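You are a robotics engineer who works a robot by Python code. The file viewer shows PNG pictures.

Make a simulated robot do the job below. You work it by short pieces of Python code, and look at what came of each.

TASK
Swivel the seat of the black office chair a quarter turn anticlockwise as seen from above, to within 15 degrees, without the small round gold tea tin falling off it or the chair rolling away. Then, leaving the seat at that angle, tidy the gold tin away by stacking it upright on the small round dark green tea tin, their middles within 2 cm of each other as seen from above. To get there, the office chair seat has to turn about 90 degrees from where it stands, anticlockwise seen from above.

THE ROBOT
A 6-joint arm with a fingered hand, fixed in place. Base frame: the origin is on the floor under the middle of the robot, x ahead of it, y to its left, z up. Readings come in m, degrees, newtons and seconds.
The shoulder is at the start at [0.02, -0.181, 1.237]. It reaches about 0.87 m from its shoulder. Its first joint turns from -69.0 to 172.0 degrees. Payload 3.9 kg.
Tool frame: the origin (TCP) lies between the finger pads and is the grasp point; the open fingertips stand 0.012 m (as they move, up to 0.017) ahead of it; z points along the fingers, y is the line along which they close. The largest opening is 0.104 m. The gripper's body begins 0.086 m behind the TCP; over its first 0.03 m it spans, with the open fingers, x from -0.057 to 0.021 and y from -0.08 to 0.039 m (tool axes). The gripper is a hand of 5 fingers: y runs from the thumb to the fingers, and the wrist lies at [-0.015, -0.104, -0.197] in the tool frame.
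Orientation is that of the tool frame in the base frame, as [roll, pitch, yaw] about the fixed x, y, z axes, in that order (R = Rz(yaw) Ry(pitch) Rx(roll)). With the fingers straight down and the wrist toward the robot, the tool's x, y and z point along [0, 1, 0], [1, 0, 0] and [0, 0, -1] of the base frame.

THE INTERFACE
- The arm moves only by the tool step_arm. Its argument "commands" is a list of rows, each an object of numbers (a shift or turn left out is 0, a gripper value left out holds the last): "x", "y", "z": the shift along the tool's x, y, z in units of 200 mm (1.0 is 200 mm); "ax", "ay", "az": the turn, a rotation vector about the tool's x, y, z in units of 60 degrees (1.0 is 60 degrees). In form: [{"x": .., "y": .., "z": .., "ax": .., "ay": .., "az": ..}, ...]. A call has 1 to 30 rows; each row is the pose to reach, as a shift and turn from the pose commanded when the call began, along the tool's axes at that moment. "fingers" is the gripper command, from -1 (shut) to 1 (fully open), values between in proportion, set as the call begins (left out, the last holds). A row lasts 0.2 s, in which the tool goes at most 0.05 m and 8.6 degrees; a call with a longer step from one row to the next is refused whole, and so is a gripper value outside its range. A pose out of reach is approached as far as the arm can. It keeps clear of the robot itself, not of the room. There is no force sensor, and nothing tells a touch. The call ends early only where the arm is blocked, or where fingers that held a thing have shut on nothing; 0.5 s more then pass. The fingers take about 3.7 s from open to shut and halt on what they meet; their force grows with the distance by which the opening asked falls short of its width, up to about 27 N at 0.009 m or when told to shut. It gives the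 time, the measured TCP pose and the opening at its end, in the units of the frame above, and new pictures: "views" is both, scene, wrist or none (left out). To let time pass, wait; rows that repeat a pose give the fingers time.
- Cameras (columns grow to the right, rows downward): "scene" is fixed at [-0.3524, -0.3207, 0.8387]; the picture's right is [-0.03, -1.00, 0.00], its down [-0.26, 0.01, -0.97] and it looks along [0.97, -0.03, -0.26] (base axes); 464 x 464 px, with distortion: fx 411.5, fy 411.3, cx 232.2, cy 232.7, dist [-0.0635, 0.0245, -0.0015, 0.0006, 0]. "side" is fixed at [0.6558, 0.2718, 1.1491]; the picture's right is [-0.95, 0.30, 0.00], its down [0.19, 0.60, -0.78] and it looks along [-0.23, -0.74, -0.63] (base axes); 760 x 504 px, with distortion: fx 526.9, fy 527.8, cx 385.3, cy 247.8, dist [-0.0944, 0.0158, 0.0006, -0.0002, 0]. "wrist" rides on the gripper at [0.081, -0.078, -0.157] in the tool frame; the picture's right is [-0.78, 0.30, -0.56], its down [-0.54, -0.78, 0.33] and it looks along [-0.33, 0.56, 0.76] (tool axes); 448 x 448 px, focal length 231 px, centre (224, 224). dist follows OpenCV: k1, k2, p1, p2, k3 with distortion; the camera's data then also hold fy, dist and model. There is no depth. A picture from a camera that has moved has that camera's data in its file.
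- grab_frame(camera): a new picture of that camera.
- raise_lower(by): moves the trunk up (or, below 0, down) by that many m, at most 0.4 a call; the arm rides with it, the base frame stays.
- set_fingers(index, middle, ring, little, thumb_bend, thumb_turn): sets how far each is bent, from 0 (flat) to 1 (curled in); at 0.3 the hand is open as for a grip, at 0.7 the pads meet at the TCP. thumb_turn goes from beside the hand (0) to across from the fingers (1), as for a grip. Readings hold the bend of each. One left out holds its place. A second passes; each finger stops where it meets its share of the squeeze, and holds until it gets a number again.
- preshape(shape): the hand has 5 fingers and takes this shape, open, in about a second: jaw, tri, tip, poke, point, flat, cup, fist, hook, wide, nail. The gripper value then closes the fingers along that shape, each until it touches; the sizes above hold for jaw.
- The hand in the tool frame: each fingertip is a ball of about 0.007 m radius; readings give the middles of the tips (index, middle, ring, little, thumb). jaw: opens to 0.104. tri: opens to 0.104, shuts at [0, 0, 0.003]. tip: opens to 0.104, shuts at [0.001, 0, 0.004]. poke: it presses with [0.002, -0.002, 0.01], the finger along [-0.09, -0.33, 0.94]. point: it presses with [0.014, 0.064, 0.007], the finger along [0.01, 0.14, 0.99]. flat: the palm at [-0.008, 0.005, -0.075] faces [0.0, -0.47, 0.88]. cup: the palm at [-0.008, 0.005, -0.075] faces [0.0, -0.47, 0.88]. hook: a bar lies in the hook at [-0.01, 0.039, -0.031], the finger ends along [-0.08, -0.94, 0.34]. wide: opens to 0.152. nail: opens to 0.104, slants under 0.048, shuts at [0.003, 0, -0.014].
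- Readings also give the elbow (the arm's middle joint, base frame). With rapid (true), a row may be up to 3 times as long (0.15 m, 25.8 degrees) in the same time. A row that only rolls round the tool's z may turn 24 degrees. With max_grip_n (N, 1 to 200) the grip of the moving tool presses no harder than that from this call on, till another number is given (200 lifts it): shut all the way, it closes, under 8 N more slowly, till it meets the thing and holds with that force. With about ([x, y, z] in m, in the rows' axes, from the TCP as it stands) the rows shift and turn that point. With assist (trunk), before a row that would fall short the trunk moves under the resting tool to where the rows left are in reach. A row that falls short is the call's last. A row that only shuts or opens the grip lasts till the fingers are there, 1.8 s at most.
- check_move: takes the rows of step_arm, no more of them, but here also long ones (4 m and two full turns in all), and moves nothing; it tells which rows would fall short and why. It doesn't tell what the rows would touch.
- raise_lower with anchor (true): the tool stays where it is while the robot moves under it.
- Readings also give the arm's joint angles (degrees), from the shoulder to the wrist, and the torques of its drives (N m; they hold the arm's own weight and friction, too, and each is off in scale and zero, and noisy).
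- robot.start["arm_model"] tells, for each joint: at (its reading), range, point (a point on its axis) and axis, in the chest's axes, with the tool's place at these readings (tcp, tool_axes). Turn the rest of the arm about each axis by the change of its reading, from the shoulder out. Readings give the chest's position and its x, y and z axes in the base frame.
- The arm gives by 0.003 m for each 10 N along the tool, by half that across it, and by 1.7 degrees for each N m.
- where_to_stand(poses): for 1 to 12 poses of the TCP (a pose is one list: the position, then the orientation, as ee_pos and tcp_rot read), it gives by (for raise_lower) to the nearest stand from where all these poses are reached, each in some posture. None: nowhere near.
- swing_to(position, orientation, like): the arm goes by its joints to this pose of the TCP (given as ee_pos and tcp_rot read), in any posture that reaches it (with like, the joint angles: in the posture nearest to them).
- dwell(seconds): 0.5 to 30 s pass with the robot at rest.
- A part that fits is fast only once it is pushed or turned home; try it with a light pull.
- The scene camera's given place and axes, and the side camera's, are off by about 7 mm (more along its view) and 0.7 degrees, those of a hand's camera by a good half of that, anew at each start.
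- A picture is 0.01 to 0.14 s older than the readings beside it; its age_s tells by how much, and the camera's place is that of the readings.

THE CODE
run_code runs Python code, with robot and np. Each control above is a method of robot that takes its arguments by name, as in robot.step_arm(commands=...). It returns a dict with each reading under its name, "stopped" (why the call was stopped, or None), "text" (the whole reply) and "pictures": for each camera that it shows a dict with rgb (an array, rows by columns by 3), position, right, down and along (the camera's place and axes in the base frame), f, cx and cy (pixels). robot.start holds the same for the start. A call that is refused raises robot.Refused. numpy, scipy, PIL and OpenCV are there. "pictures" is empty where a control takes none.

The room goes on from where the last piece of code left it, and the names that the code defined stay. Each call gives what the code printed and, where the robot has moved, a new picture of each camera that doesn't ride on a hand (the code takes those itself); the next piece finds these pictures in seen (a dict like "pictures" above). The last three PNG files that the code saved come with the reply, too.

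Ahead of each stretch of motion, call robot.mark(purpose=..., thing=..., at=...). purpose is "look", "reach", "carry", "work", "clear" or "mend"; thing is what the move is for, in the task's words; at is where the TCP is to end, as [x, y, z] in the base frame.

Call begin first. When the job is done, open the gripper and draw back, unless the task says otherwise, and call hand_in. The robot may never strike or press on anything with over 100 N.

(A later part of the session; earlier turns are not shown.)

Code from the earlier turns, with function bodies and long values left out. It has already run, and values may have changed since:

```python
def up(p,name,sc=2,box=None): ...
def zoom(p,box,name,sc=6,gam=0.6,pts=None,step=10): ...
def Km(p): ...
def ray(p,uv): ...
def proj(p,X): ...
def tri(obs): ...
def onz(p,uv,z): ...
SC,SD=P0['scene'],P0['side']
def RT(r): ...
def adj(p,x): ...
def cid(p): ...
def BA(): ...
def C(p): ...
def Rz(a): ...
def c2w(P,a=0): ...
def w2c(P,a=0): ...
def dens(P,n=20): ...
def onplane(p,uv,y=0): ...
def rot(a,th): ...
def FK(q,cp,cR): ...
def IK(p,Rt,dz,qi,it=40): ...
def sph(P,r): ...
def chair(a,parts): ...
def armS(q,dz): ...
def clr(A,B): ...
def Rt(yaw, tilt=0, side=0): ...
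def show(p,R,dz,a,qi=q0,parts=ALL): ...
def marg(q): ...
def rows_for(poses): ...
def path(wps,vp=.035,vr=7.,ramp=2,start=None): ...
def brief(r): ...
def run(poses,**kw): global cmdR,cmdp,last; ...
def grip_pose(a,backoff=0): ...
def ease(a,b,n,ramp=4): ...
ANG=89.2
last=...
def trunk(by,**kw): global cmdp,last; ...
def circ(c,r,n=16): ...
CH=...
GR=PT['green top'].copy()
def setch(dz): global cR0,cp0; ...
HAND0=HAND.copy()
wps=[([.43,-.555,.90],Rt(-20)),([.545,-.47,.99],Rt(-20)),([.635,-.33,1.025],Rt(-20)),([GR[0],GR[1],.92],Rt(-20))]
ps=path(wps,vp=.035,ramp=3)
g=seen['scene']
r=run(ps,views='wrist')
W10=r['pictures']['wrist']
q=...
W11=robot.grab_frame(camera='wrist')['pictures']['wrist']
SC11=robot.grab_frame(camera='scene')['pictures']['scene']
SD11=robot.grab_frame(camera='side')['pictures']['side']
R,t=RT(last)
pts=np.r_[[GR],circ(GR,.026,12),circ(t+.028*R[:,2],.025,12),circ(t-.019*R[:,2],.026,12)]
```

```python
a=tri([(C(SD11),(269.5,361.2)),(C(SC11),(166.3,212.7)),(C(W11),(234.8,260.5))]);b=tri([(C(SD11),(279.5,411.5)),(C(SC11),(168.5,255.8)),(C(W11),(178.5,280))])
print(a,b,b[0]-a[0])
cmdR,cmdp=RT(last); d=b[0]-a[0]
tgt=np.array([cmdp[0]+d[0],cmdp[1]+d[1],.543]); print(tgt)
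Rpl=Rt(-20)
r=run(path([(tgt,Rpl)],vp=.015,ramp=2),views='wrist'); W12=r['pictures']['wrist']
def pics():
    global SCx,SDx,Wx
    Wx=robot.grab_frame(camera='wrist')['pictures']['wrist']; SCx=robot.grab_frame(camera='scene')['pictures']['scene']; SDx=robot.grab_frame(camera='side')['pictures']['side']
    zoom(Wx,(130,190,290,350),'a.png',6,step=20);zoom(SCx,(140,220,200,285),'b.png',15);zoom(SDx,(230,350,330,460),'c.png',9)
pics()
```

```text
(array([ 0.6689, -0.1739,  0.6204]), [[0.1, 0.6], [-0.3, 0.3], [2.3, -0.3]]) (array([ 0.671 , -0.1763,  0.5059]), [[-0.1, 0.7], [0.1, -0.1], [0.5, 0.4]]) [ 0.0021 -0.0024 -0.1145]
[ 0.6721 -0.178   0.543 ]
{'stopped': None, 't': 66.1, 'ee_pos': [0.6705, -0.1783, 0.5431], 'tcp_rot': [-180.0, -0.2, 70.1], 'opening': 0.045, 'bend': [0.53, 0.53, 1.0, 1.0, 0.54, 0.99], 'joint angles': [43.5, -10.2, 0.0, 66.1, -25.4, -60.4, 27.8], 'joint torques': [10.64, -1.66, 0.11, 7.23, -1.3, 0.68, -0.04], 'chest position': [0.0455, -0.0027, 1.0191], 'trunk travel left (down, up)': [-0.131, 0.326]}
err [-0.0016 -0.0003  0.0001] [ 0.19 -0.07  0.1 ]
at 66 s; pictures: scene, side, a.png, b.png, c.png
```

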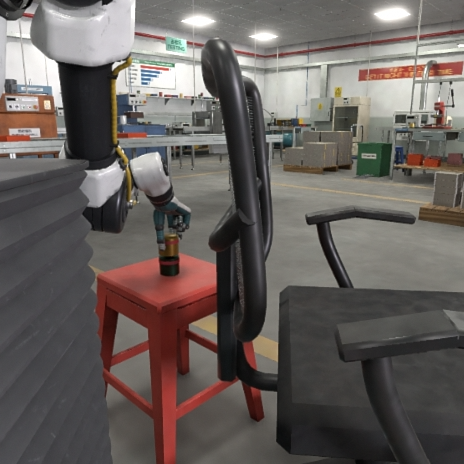

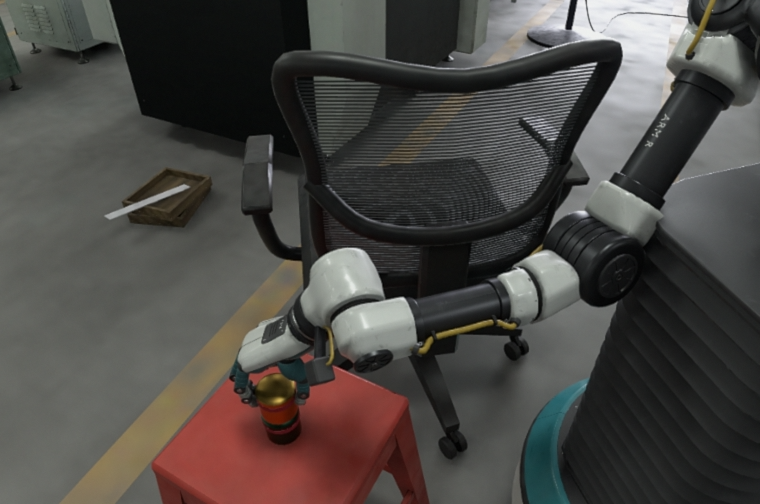

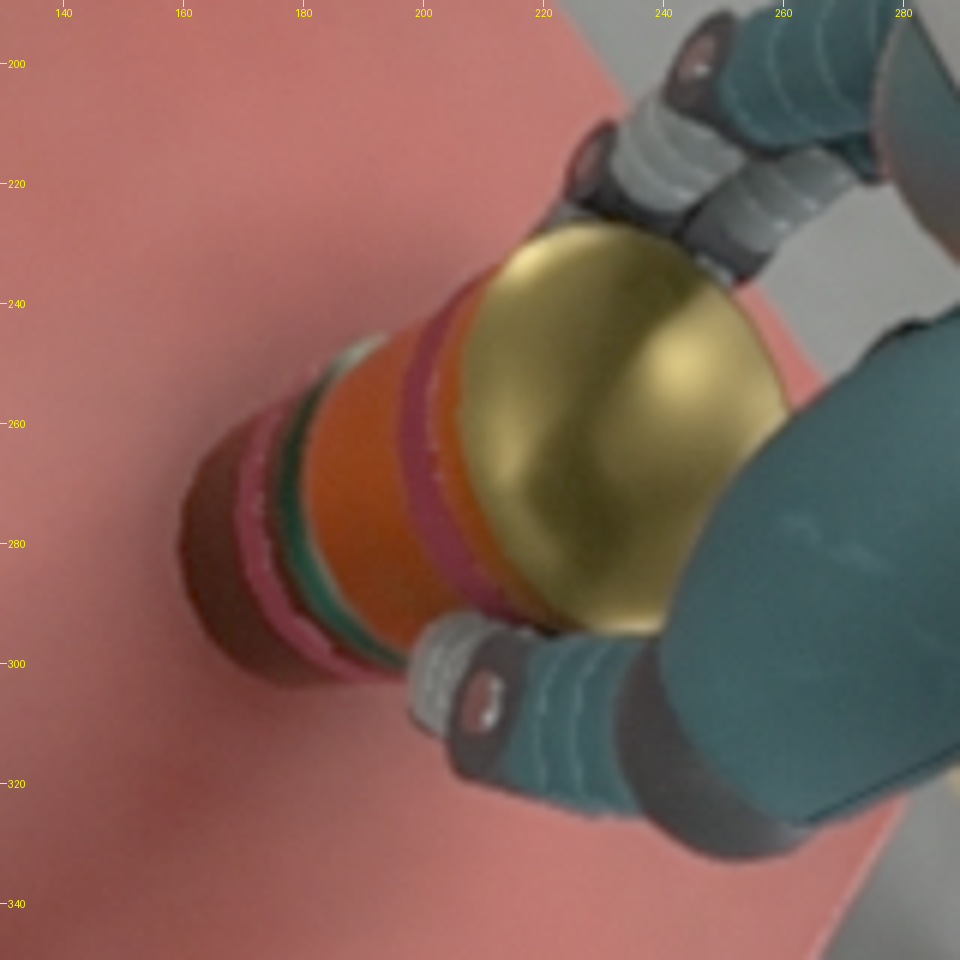

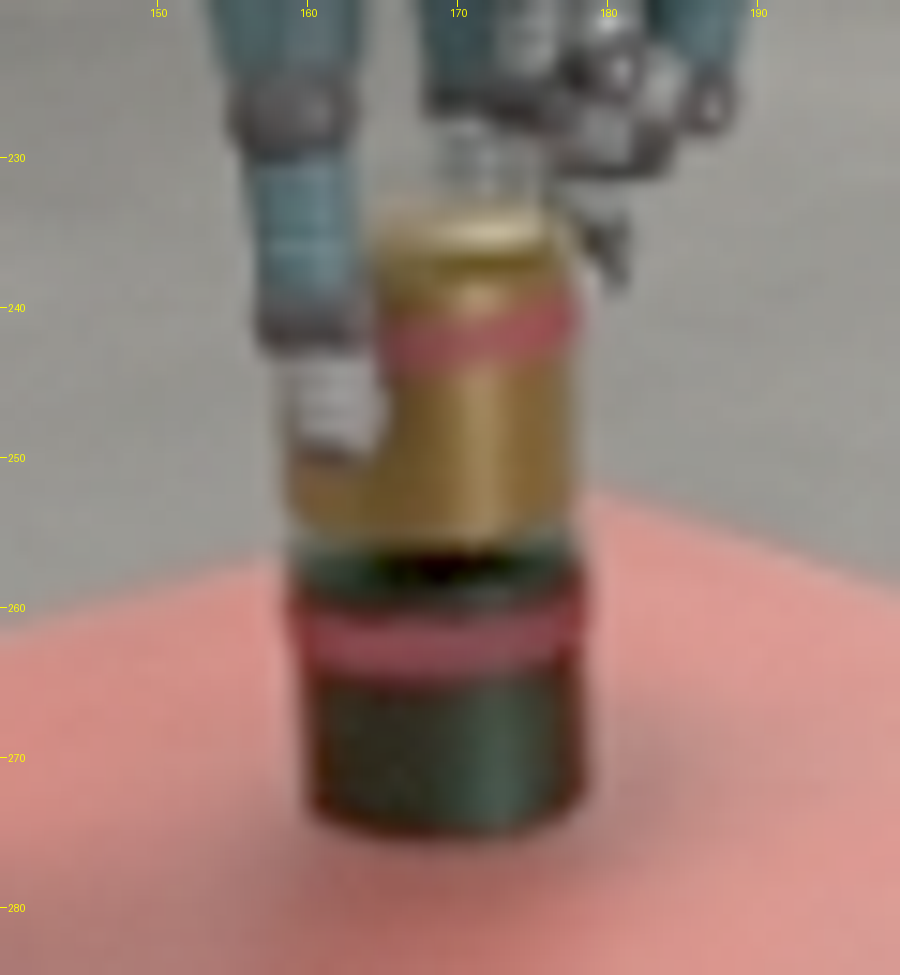

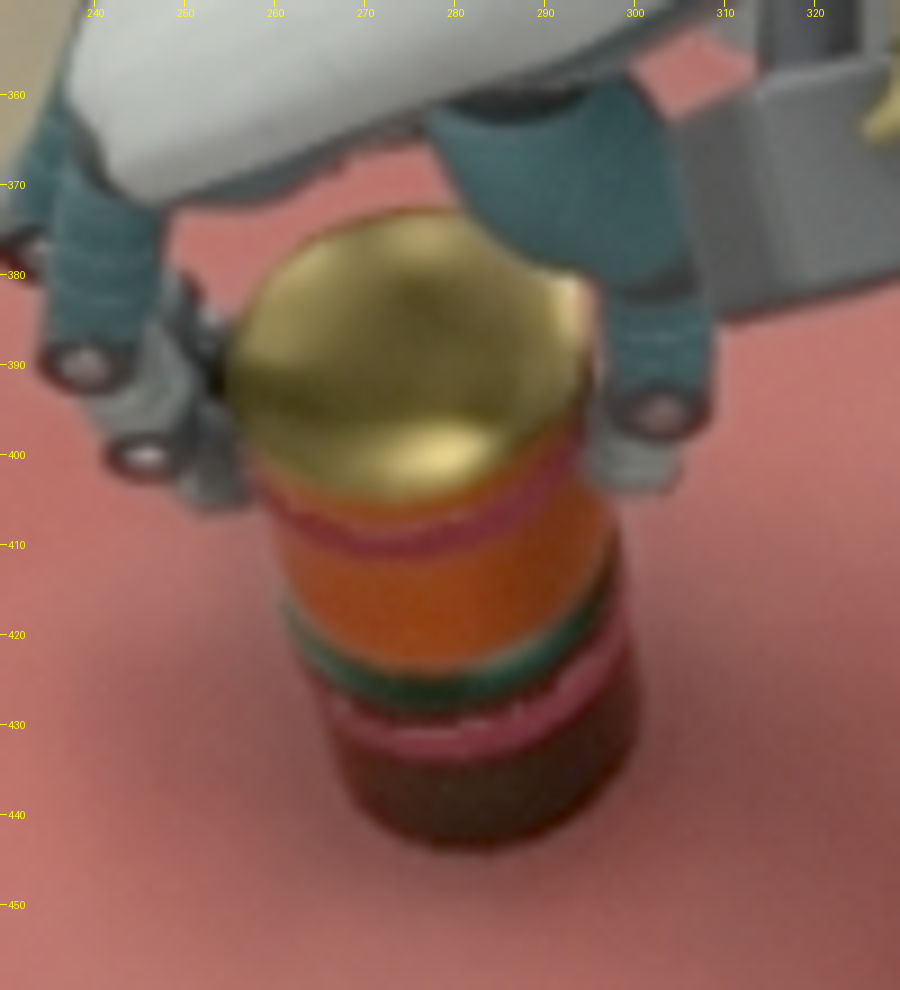

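```python
r=run([(cmdp+[.0005,0,-.002],cmdR),(cmdp+[.001,0,-.004],cmdR)]); print(r['fingertips']); pics()
```

```text
{'stopped': None, 't': 66.9, 'ee_pos': [0.6722, -0.1795, 0.5396], 'tcp_rot': [-180.0, -0.2, 70.0], 'opening': 0.0451, 'bend': [0.53, 0.53, 1.0, 1.0, 0.54, 1.0], 'joint angles': [43.8, -10.0, 0.0, 65.0, -25.4, -59.7, 28.2], 'joint torques': [10.83, -1.85, 0.21, 6.45, -1.08, 0.61, -0.08], 'chest position': [0.0452, -0.0027, 1.0192], 'trunk travel left (down, up)': [-0.131, 0.326]}
err [-0.0009 -0.0015  0.0006] [ 0.19 -0.07 -0.  ]
[[0.0087, 0.0294, 0.0038], [-0.0092, 0.0291, 0.0044], [-0.0251, -0.0042, -0.0665], [-0.0362, -0.0049, -0.0701], [0.0009, -0.0329, 0.0027]]
at 67 s; pictures: scene, side, a.png, b.png, c.png
```

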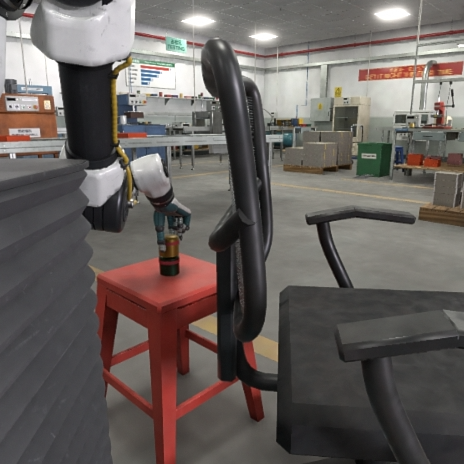

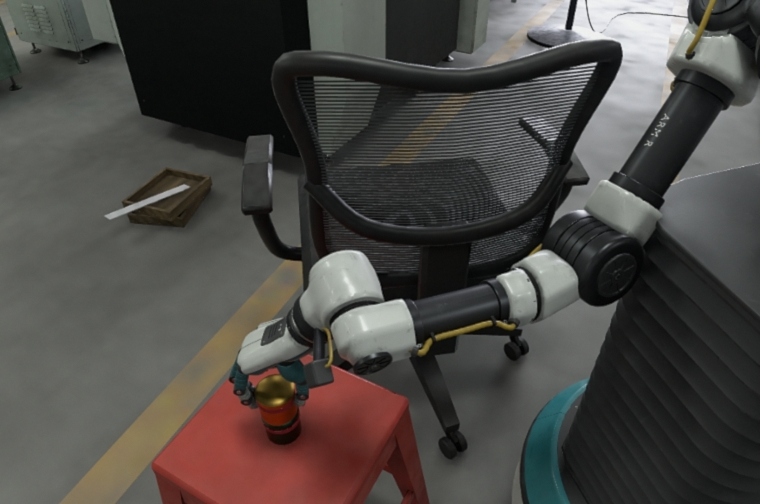

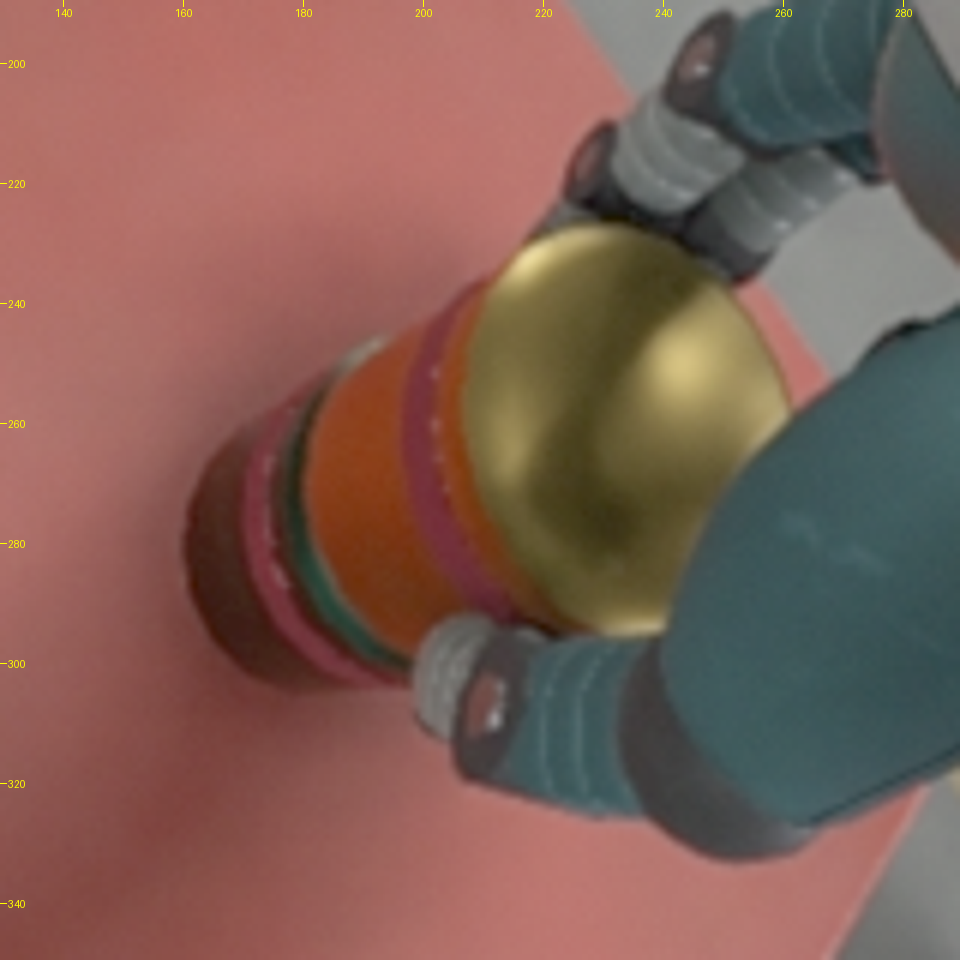

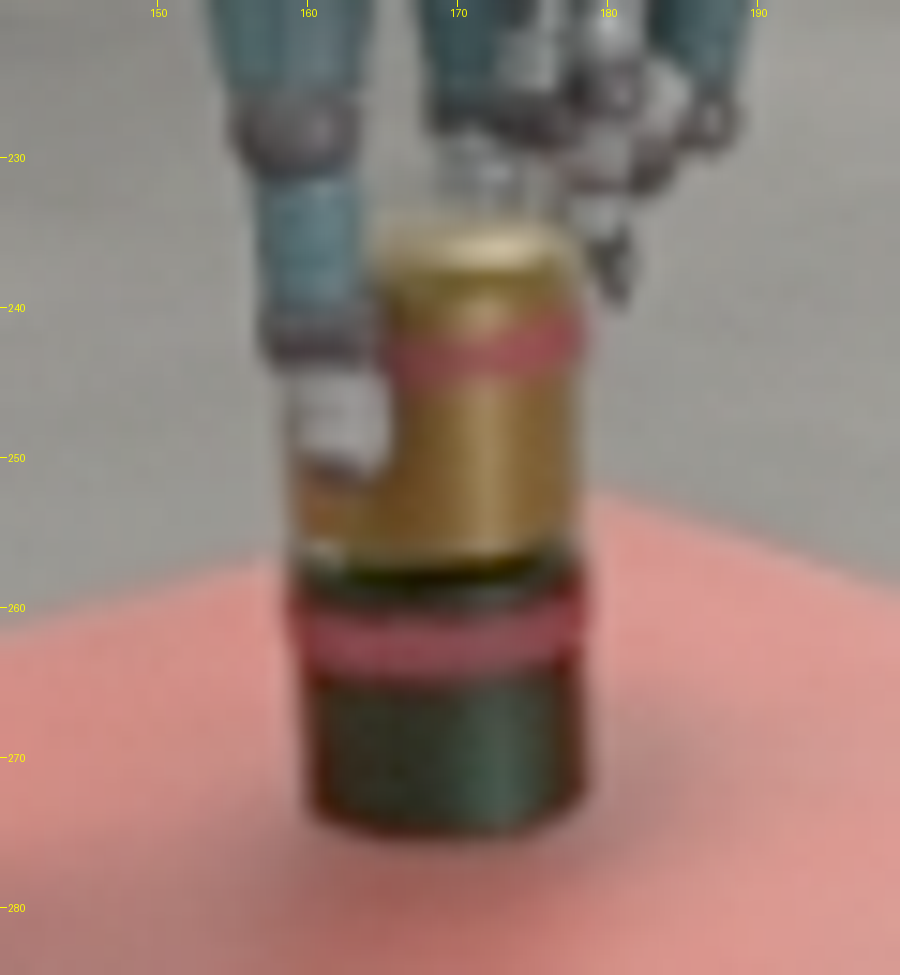

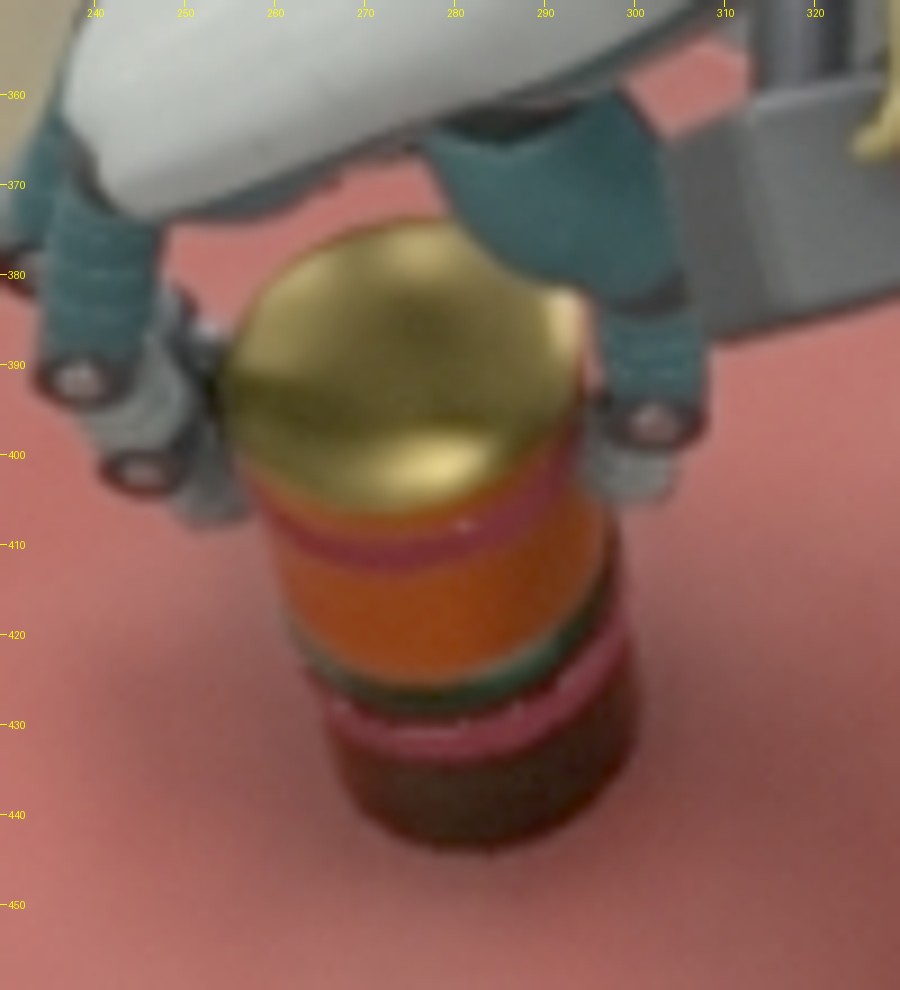

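```python
pend=np.array([.655,-.165,.69])
robot.mark(purpose='clear',thing='small round gold tea tin',at=pend.tolist())
r=run([(cmdp,cmdR)],fingers=1); print(r['fingertips']); pics()
CH[-.21]=(np.array(last['chest position']),np.array(last['chest axes']).T); setch(-.21); HAND=HAND0
ps=path([(cmdp+[0,0,.05],cmdR),(pend,cmdR)],vp=.03,ramp=2);q=np.array(last['joint angles'])
for p,R in ps: q,tx=show(p,R,0,ANG,q);print(p.round(3),tx)
print(robot.check_move(commands=rows_for(ps))['text'])
```

```text
{'stopped': None, 't': 68.7, 'ee_pos': [0.6726, -0.1783, 0.5399], 'tcp_rot': [-180.0, -0.2, 70.1], 'opening': 0.1019, 'bend': [0.3, 0.3, 0.95, 0.96, 0.32, 0.97], 'joint angles': [43.7, -10.0, 0.0, 64.9, -25.5, -59.6, 28.2], 'joint torques': [10.89, -1.99, 0.22, 6.98, -1.24, 0.62, -0.06], 'chest position': [0.0454, -0.0027, 1.0191], 'trunk travel left (down, up)': [-0.131, 0.326]}
err [-0.0005 -0.0003  0.0009] [ 0.19 -0.07  0.1 ]
[[0.0087, 0.0585, 0.0032], [-0.008, 0.059, 0.0041], [-0.0243, -0.0068, -0.0557], [-0.0373, -0.008, -0.0622], [-0.0003, -0.0605, 0.0014]]
[ 0.673 -0.178  0.548] e0.000 q[ 44 -10  66 -25 -61  28] el[ 0.26 -0.12  0.73] wr[ 0.57 -0.16  0.74] upper 0.074 fore 0.110 hand 0.135
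[ 0.674 -0.178  0.565] e0.000 q[ 44 -10  69 -25 -64  26] el[ 0.27 -0.12  0.74] wr[ 0.57 -0.16  0.76] upper 0.074 fore 0.112 hand 0.137
[ 0.673 -0.178  0.59 ] e0.000 q[ 45 -11  73 -24 -68  25] el[ 0.27 -0.12  0.74] wr[ 0.57 -0.16  0.79] upper 0.075 fore 0.116 hand 0.141
[ 0.67  -0.176  0.616] e0.000 q[ 45 -11  77 -24 -72  23] el[ 0.27 -0.11  0.74] wr[ 0.57 -0.15  0.81] upper 0.076 fore 0.121 hand 0.147
[ 0.666 -0.173  0.641] e0.000 q[ 46 -12  81 -25 -76  21] el[ 0.27 -0.11  0.74] wr[ 0.56 -0.15  0.84] upper 0.078 fore 0.128 hand 0.154
[ 0.661 -0.169  0.665] e0.000 q[ 47 -14  84 -26 -80  20] el[ 0.28 -0.1   0.75] wr[ 0.56 -0.15  0.86] upper 0.079 fore 0.127 hand 0.153
[ 0.657 -0.166  0.682] e0.000 q[ 47 -14  86 -26 -83  19] el[ 0.28 -0.1   0.75] wr[ 0.55 -0.14  0.88] upper 0.081 fore 0.125 hand 0.151
[ 0.655 -0.165  0.69 ] e0.000 q[ 48 -15  87 -27 -84  18] el[ 0.28 -0.09  0.75] wr[ 0.55 -0.14  0.89] upper 0.081 fore 0.125 hand 0.150
every row is in reach
fingertips at the last pose, as now bent (base frame): [[0.713, -0.177, 0.687], [0.707, -0.193, 0.686], [0.64, -0.186, 0.746], [0.635, -0.197, 0.752], [0.598, -0.145, 0.689]]
at 69 s; pictures: scene, side, a.png, b.png, c.png
```

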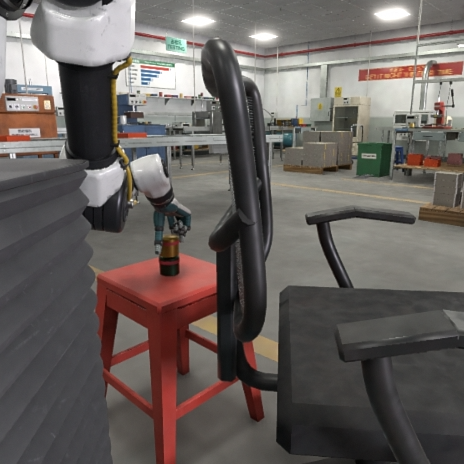

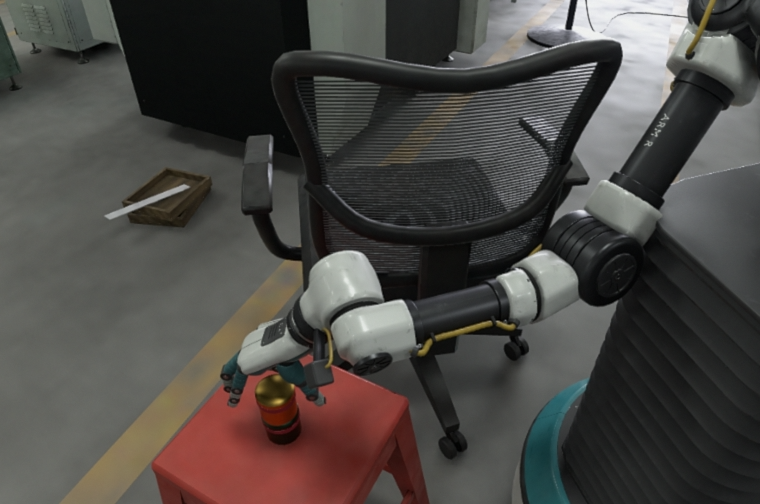

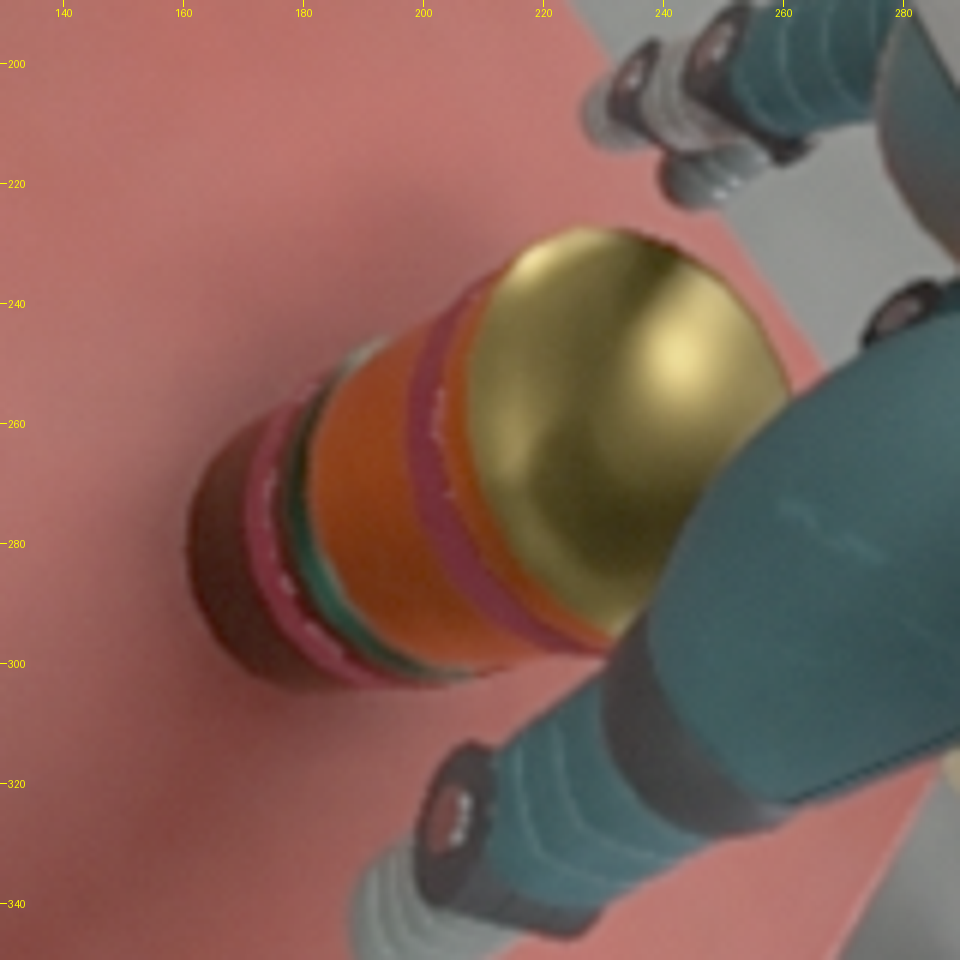

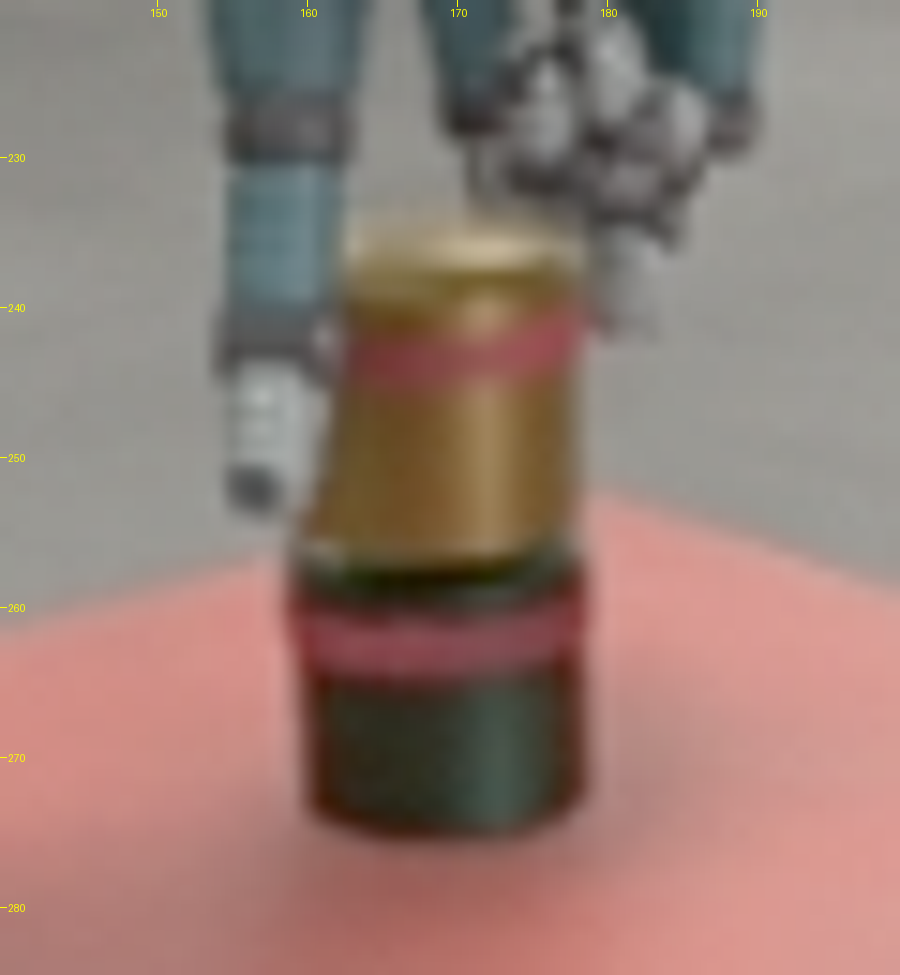

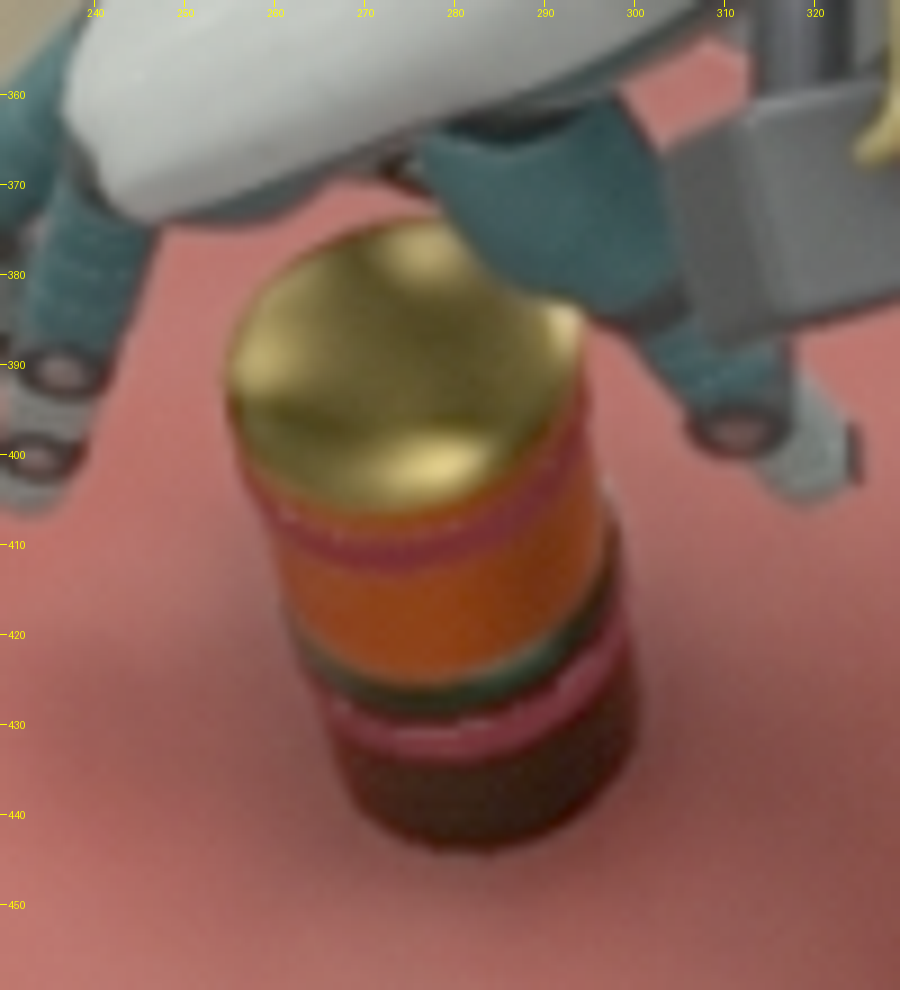

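```python
pend=np.array([.655,-.165,.72]); robot.mark(purpose='clear',thing='small round gold tea tin',at=pend.tolist())
r=run(path([(cmdp+[0,0,.05],cmdR),(pend,cmdR)],vp=.03,ramp=2)); pics()
print('gold lid',tri([(C(SDx),(274.5,390)),(C(SCx),(168.4,236.3))]),'green lid',tri([(C(SD11),(279.5,411.5)),(C(SC11),(168.5,255.8))]))
# seat angle from the far armrest's inner edge, before and after
e0=onz(C(SD),(329,103),.618)-onz(C(SD),(430,90.5),.630); e1=onz(C(SD),(270,208),.618)-onz(C(SD),(270,136),.630)
print('turn',np.degrees(np.arctan2(e1[1],e1[0])-np.arctan2(e0[1],e0[0])))
zoom(SDx,(180,0,700,480),'a.png',2.5,pts=[(270,208),(270,136),(274.5,390),(452,425),(520.5,327),(446.5,447),(511.5,350),(406.5,399.5),(268,338)],step=20)
```

```text
{'stopped': None, 't': 70.9, 'ee_pos': [0.6543, -0.1641, 0.7203], 'tcp_rot': [-180.0, -0.2, 70.0], 'opening': 0.1019, 'bend': [0.3, 0.3, 0.95, 0.96, 0.32, 0.97], 'joint angles': [50.7, -15.8, 0.0, 88.9, -27.6, -88.4, 16.7], 'joint torques': [11.74, -3.36, 0.27, 6.05, -1.12, 0.61, -0.15], 'chest position': [0.0454, -0.0025, 1.0191], 'trunk travel left (down, up)': [-0.131, 0.326]}
err [-0.0007  0.0009  0.0003] [ 0.19 -0.07 -0.  ]
gold lid (array([ 0.6709, -0.1772,  0.558 ]), [[-0.2, -0.4], [-0.2, 0.2]]) green lid (array([ 0.6705, -0.1767,  0.506 ]), [[0.2, 0.4], [0.2, -0.1]])
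turn 88.16972852515588
at 71 s; pictures: scene, side, b.png, c.png, a.png
```

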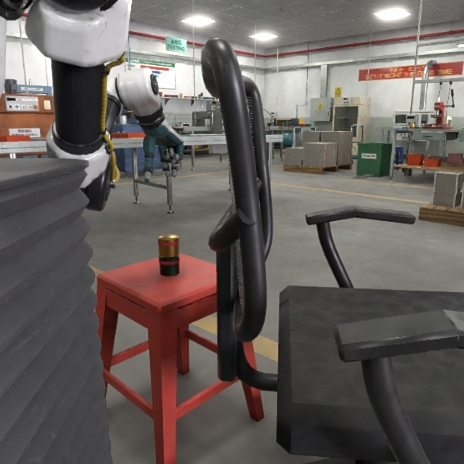

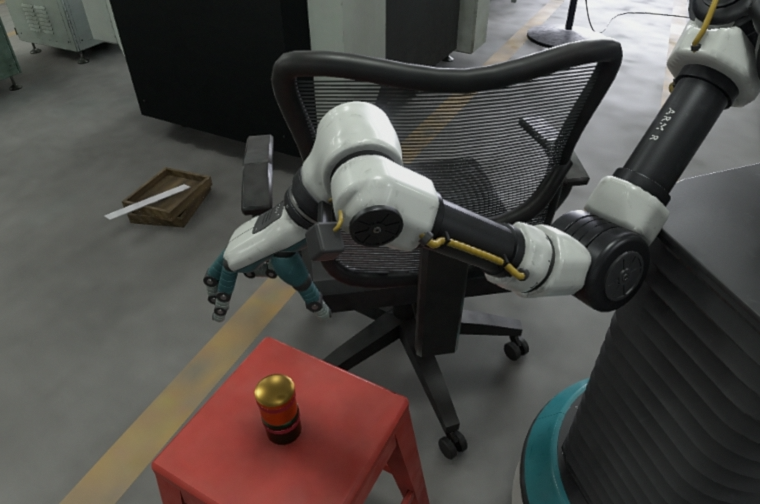

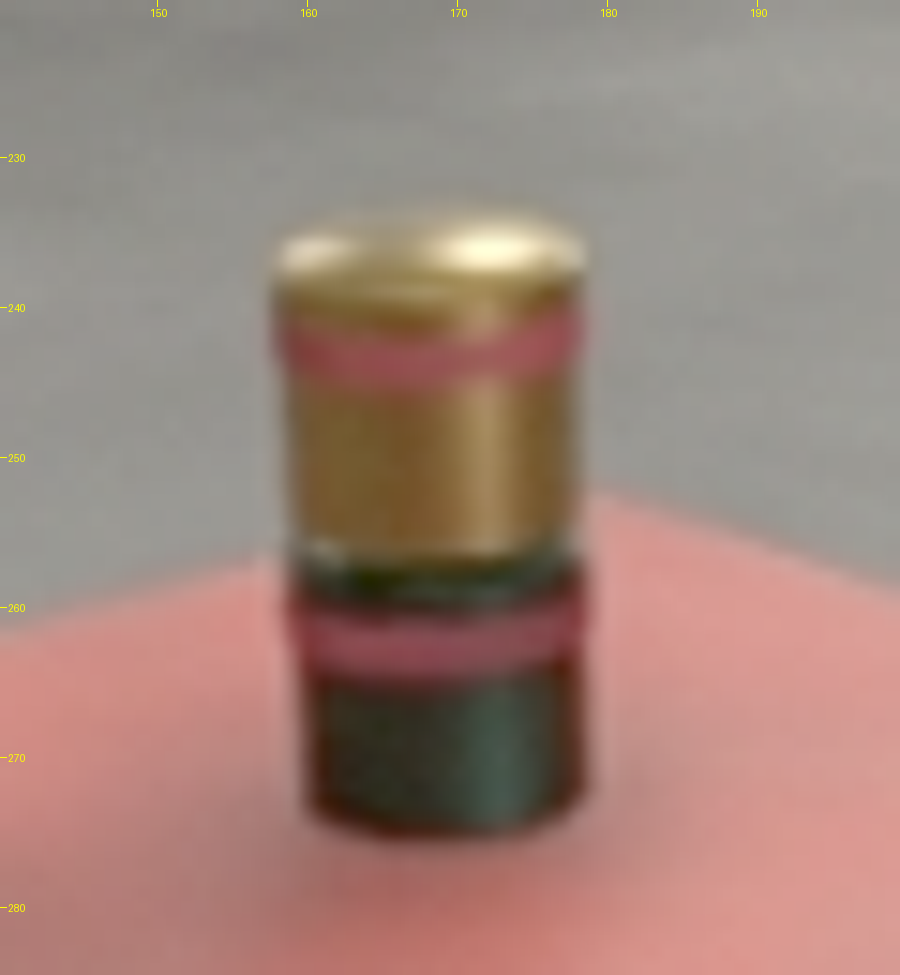

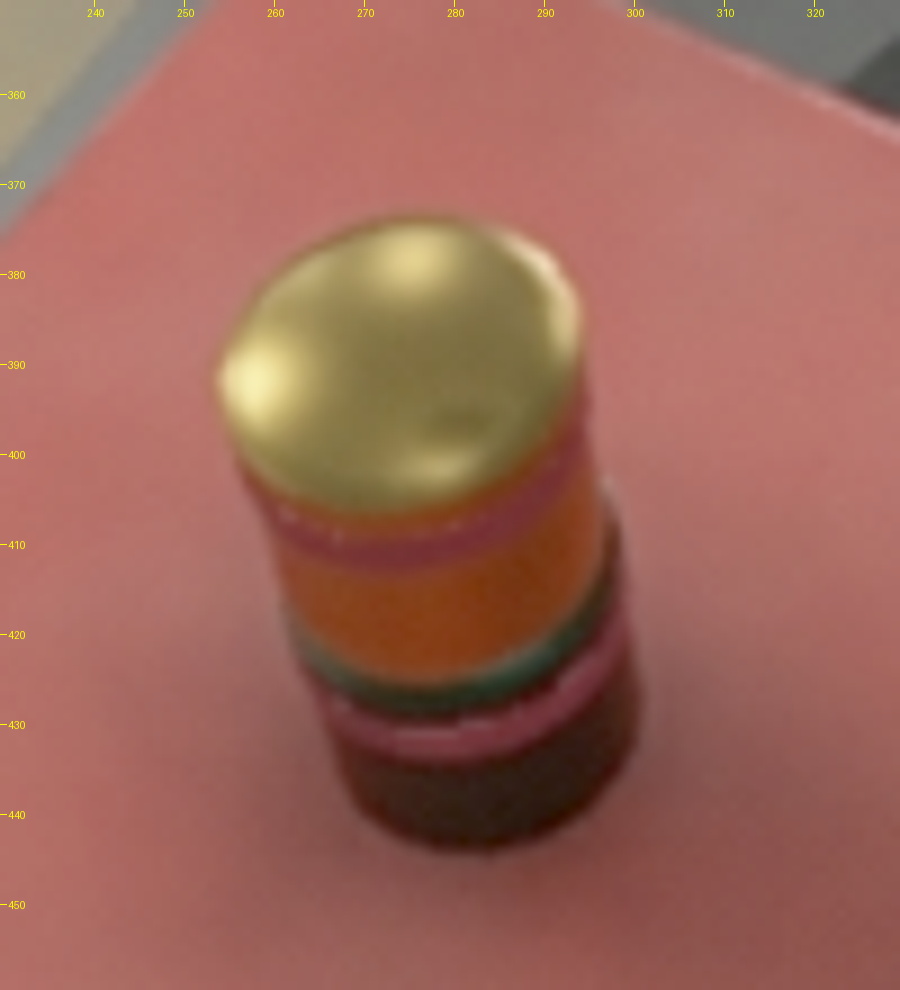

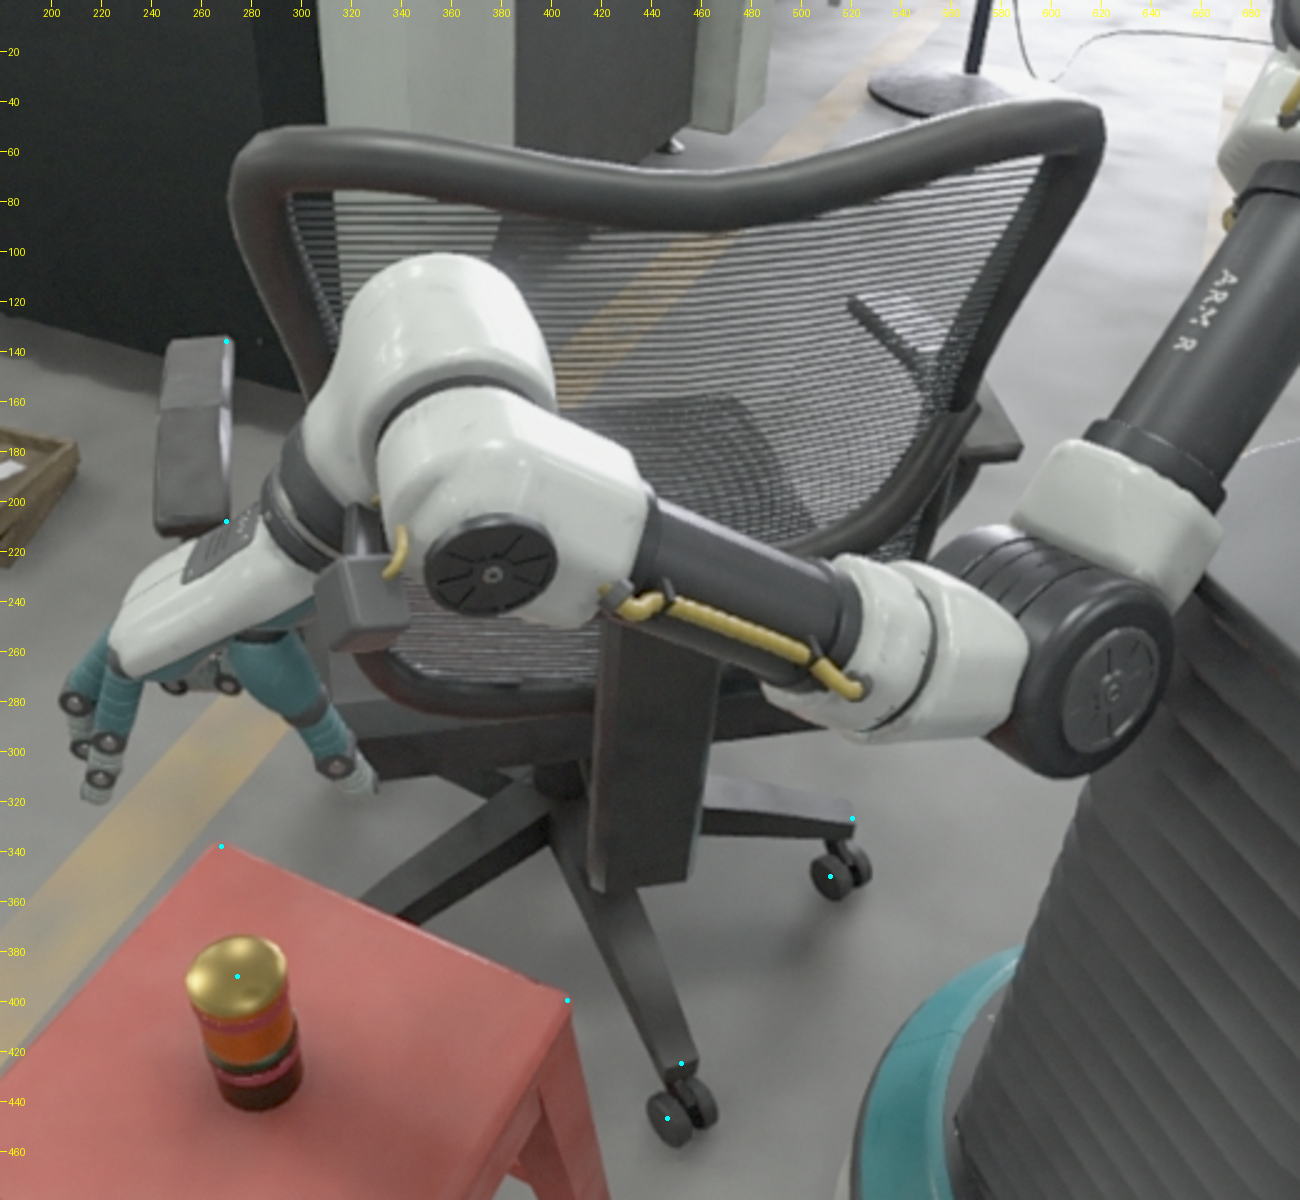

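Request:
hand_in()

```text
Handed in.
```

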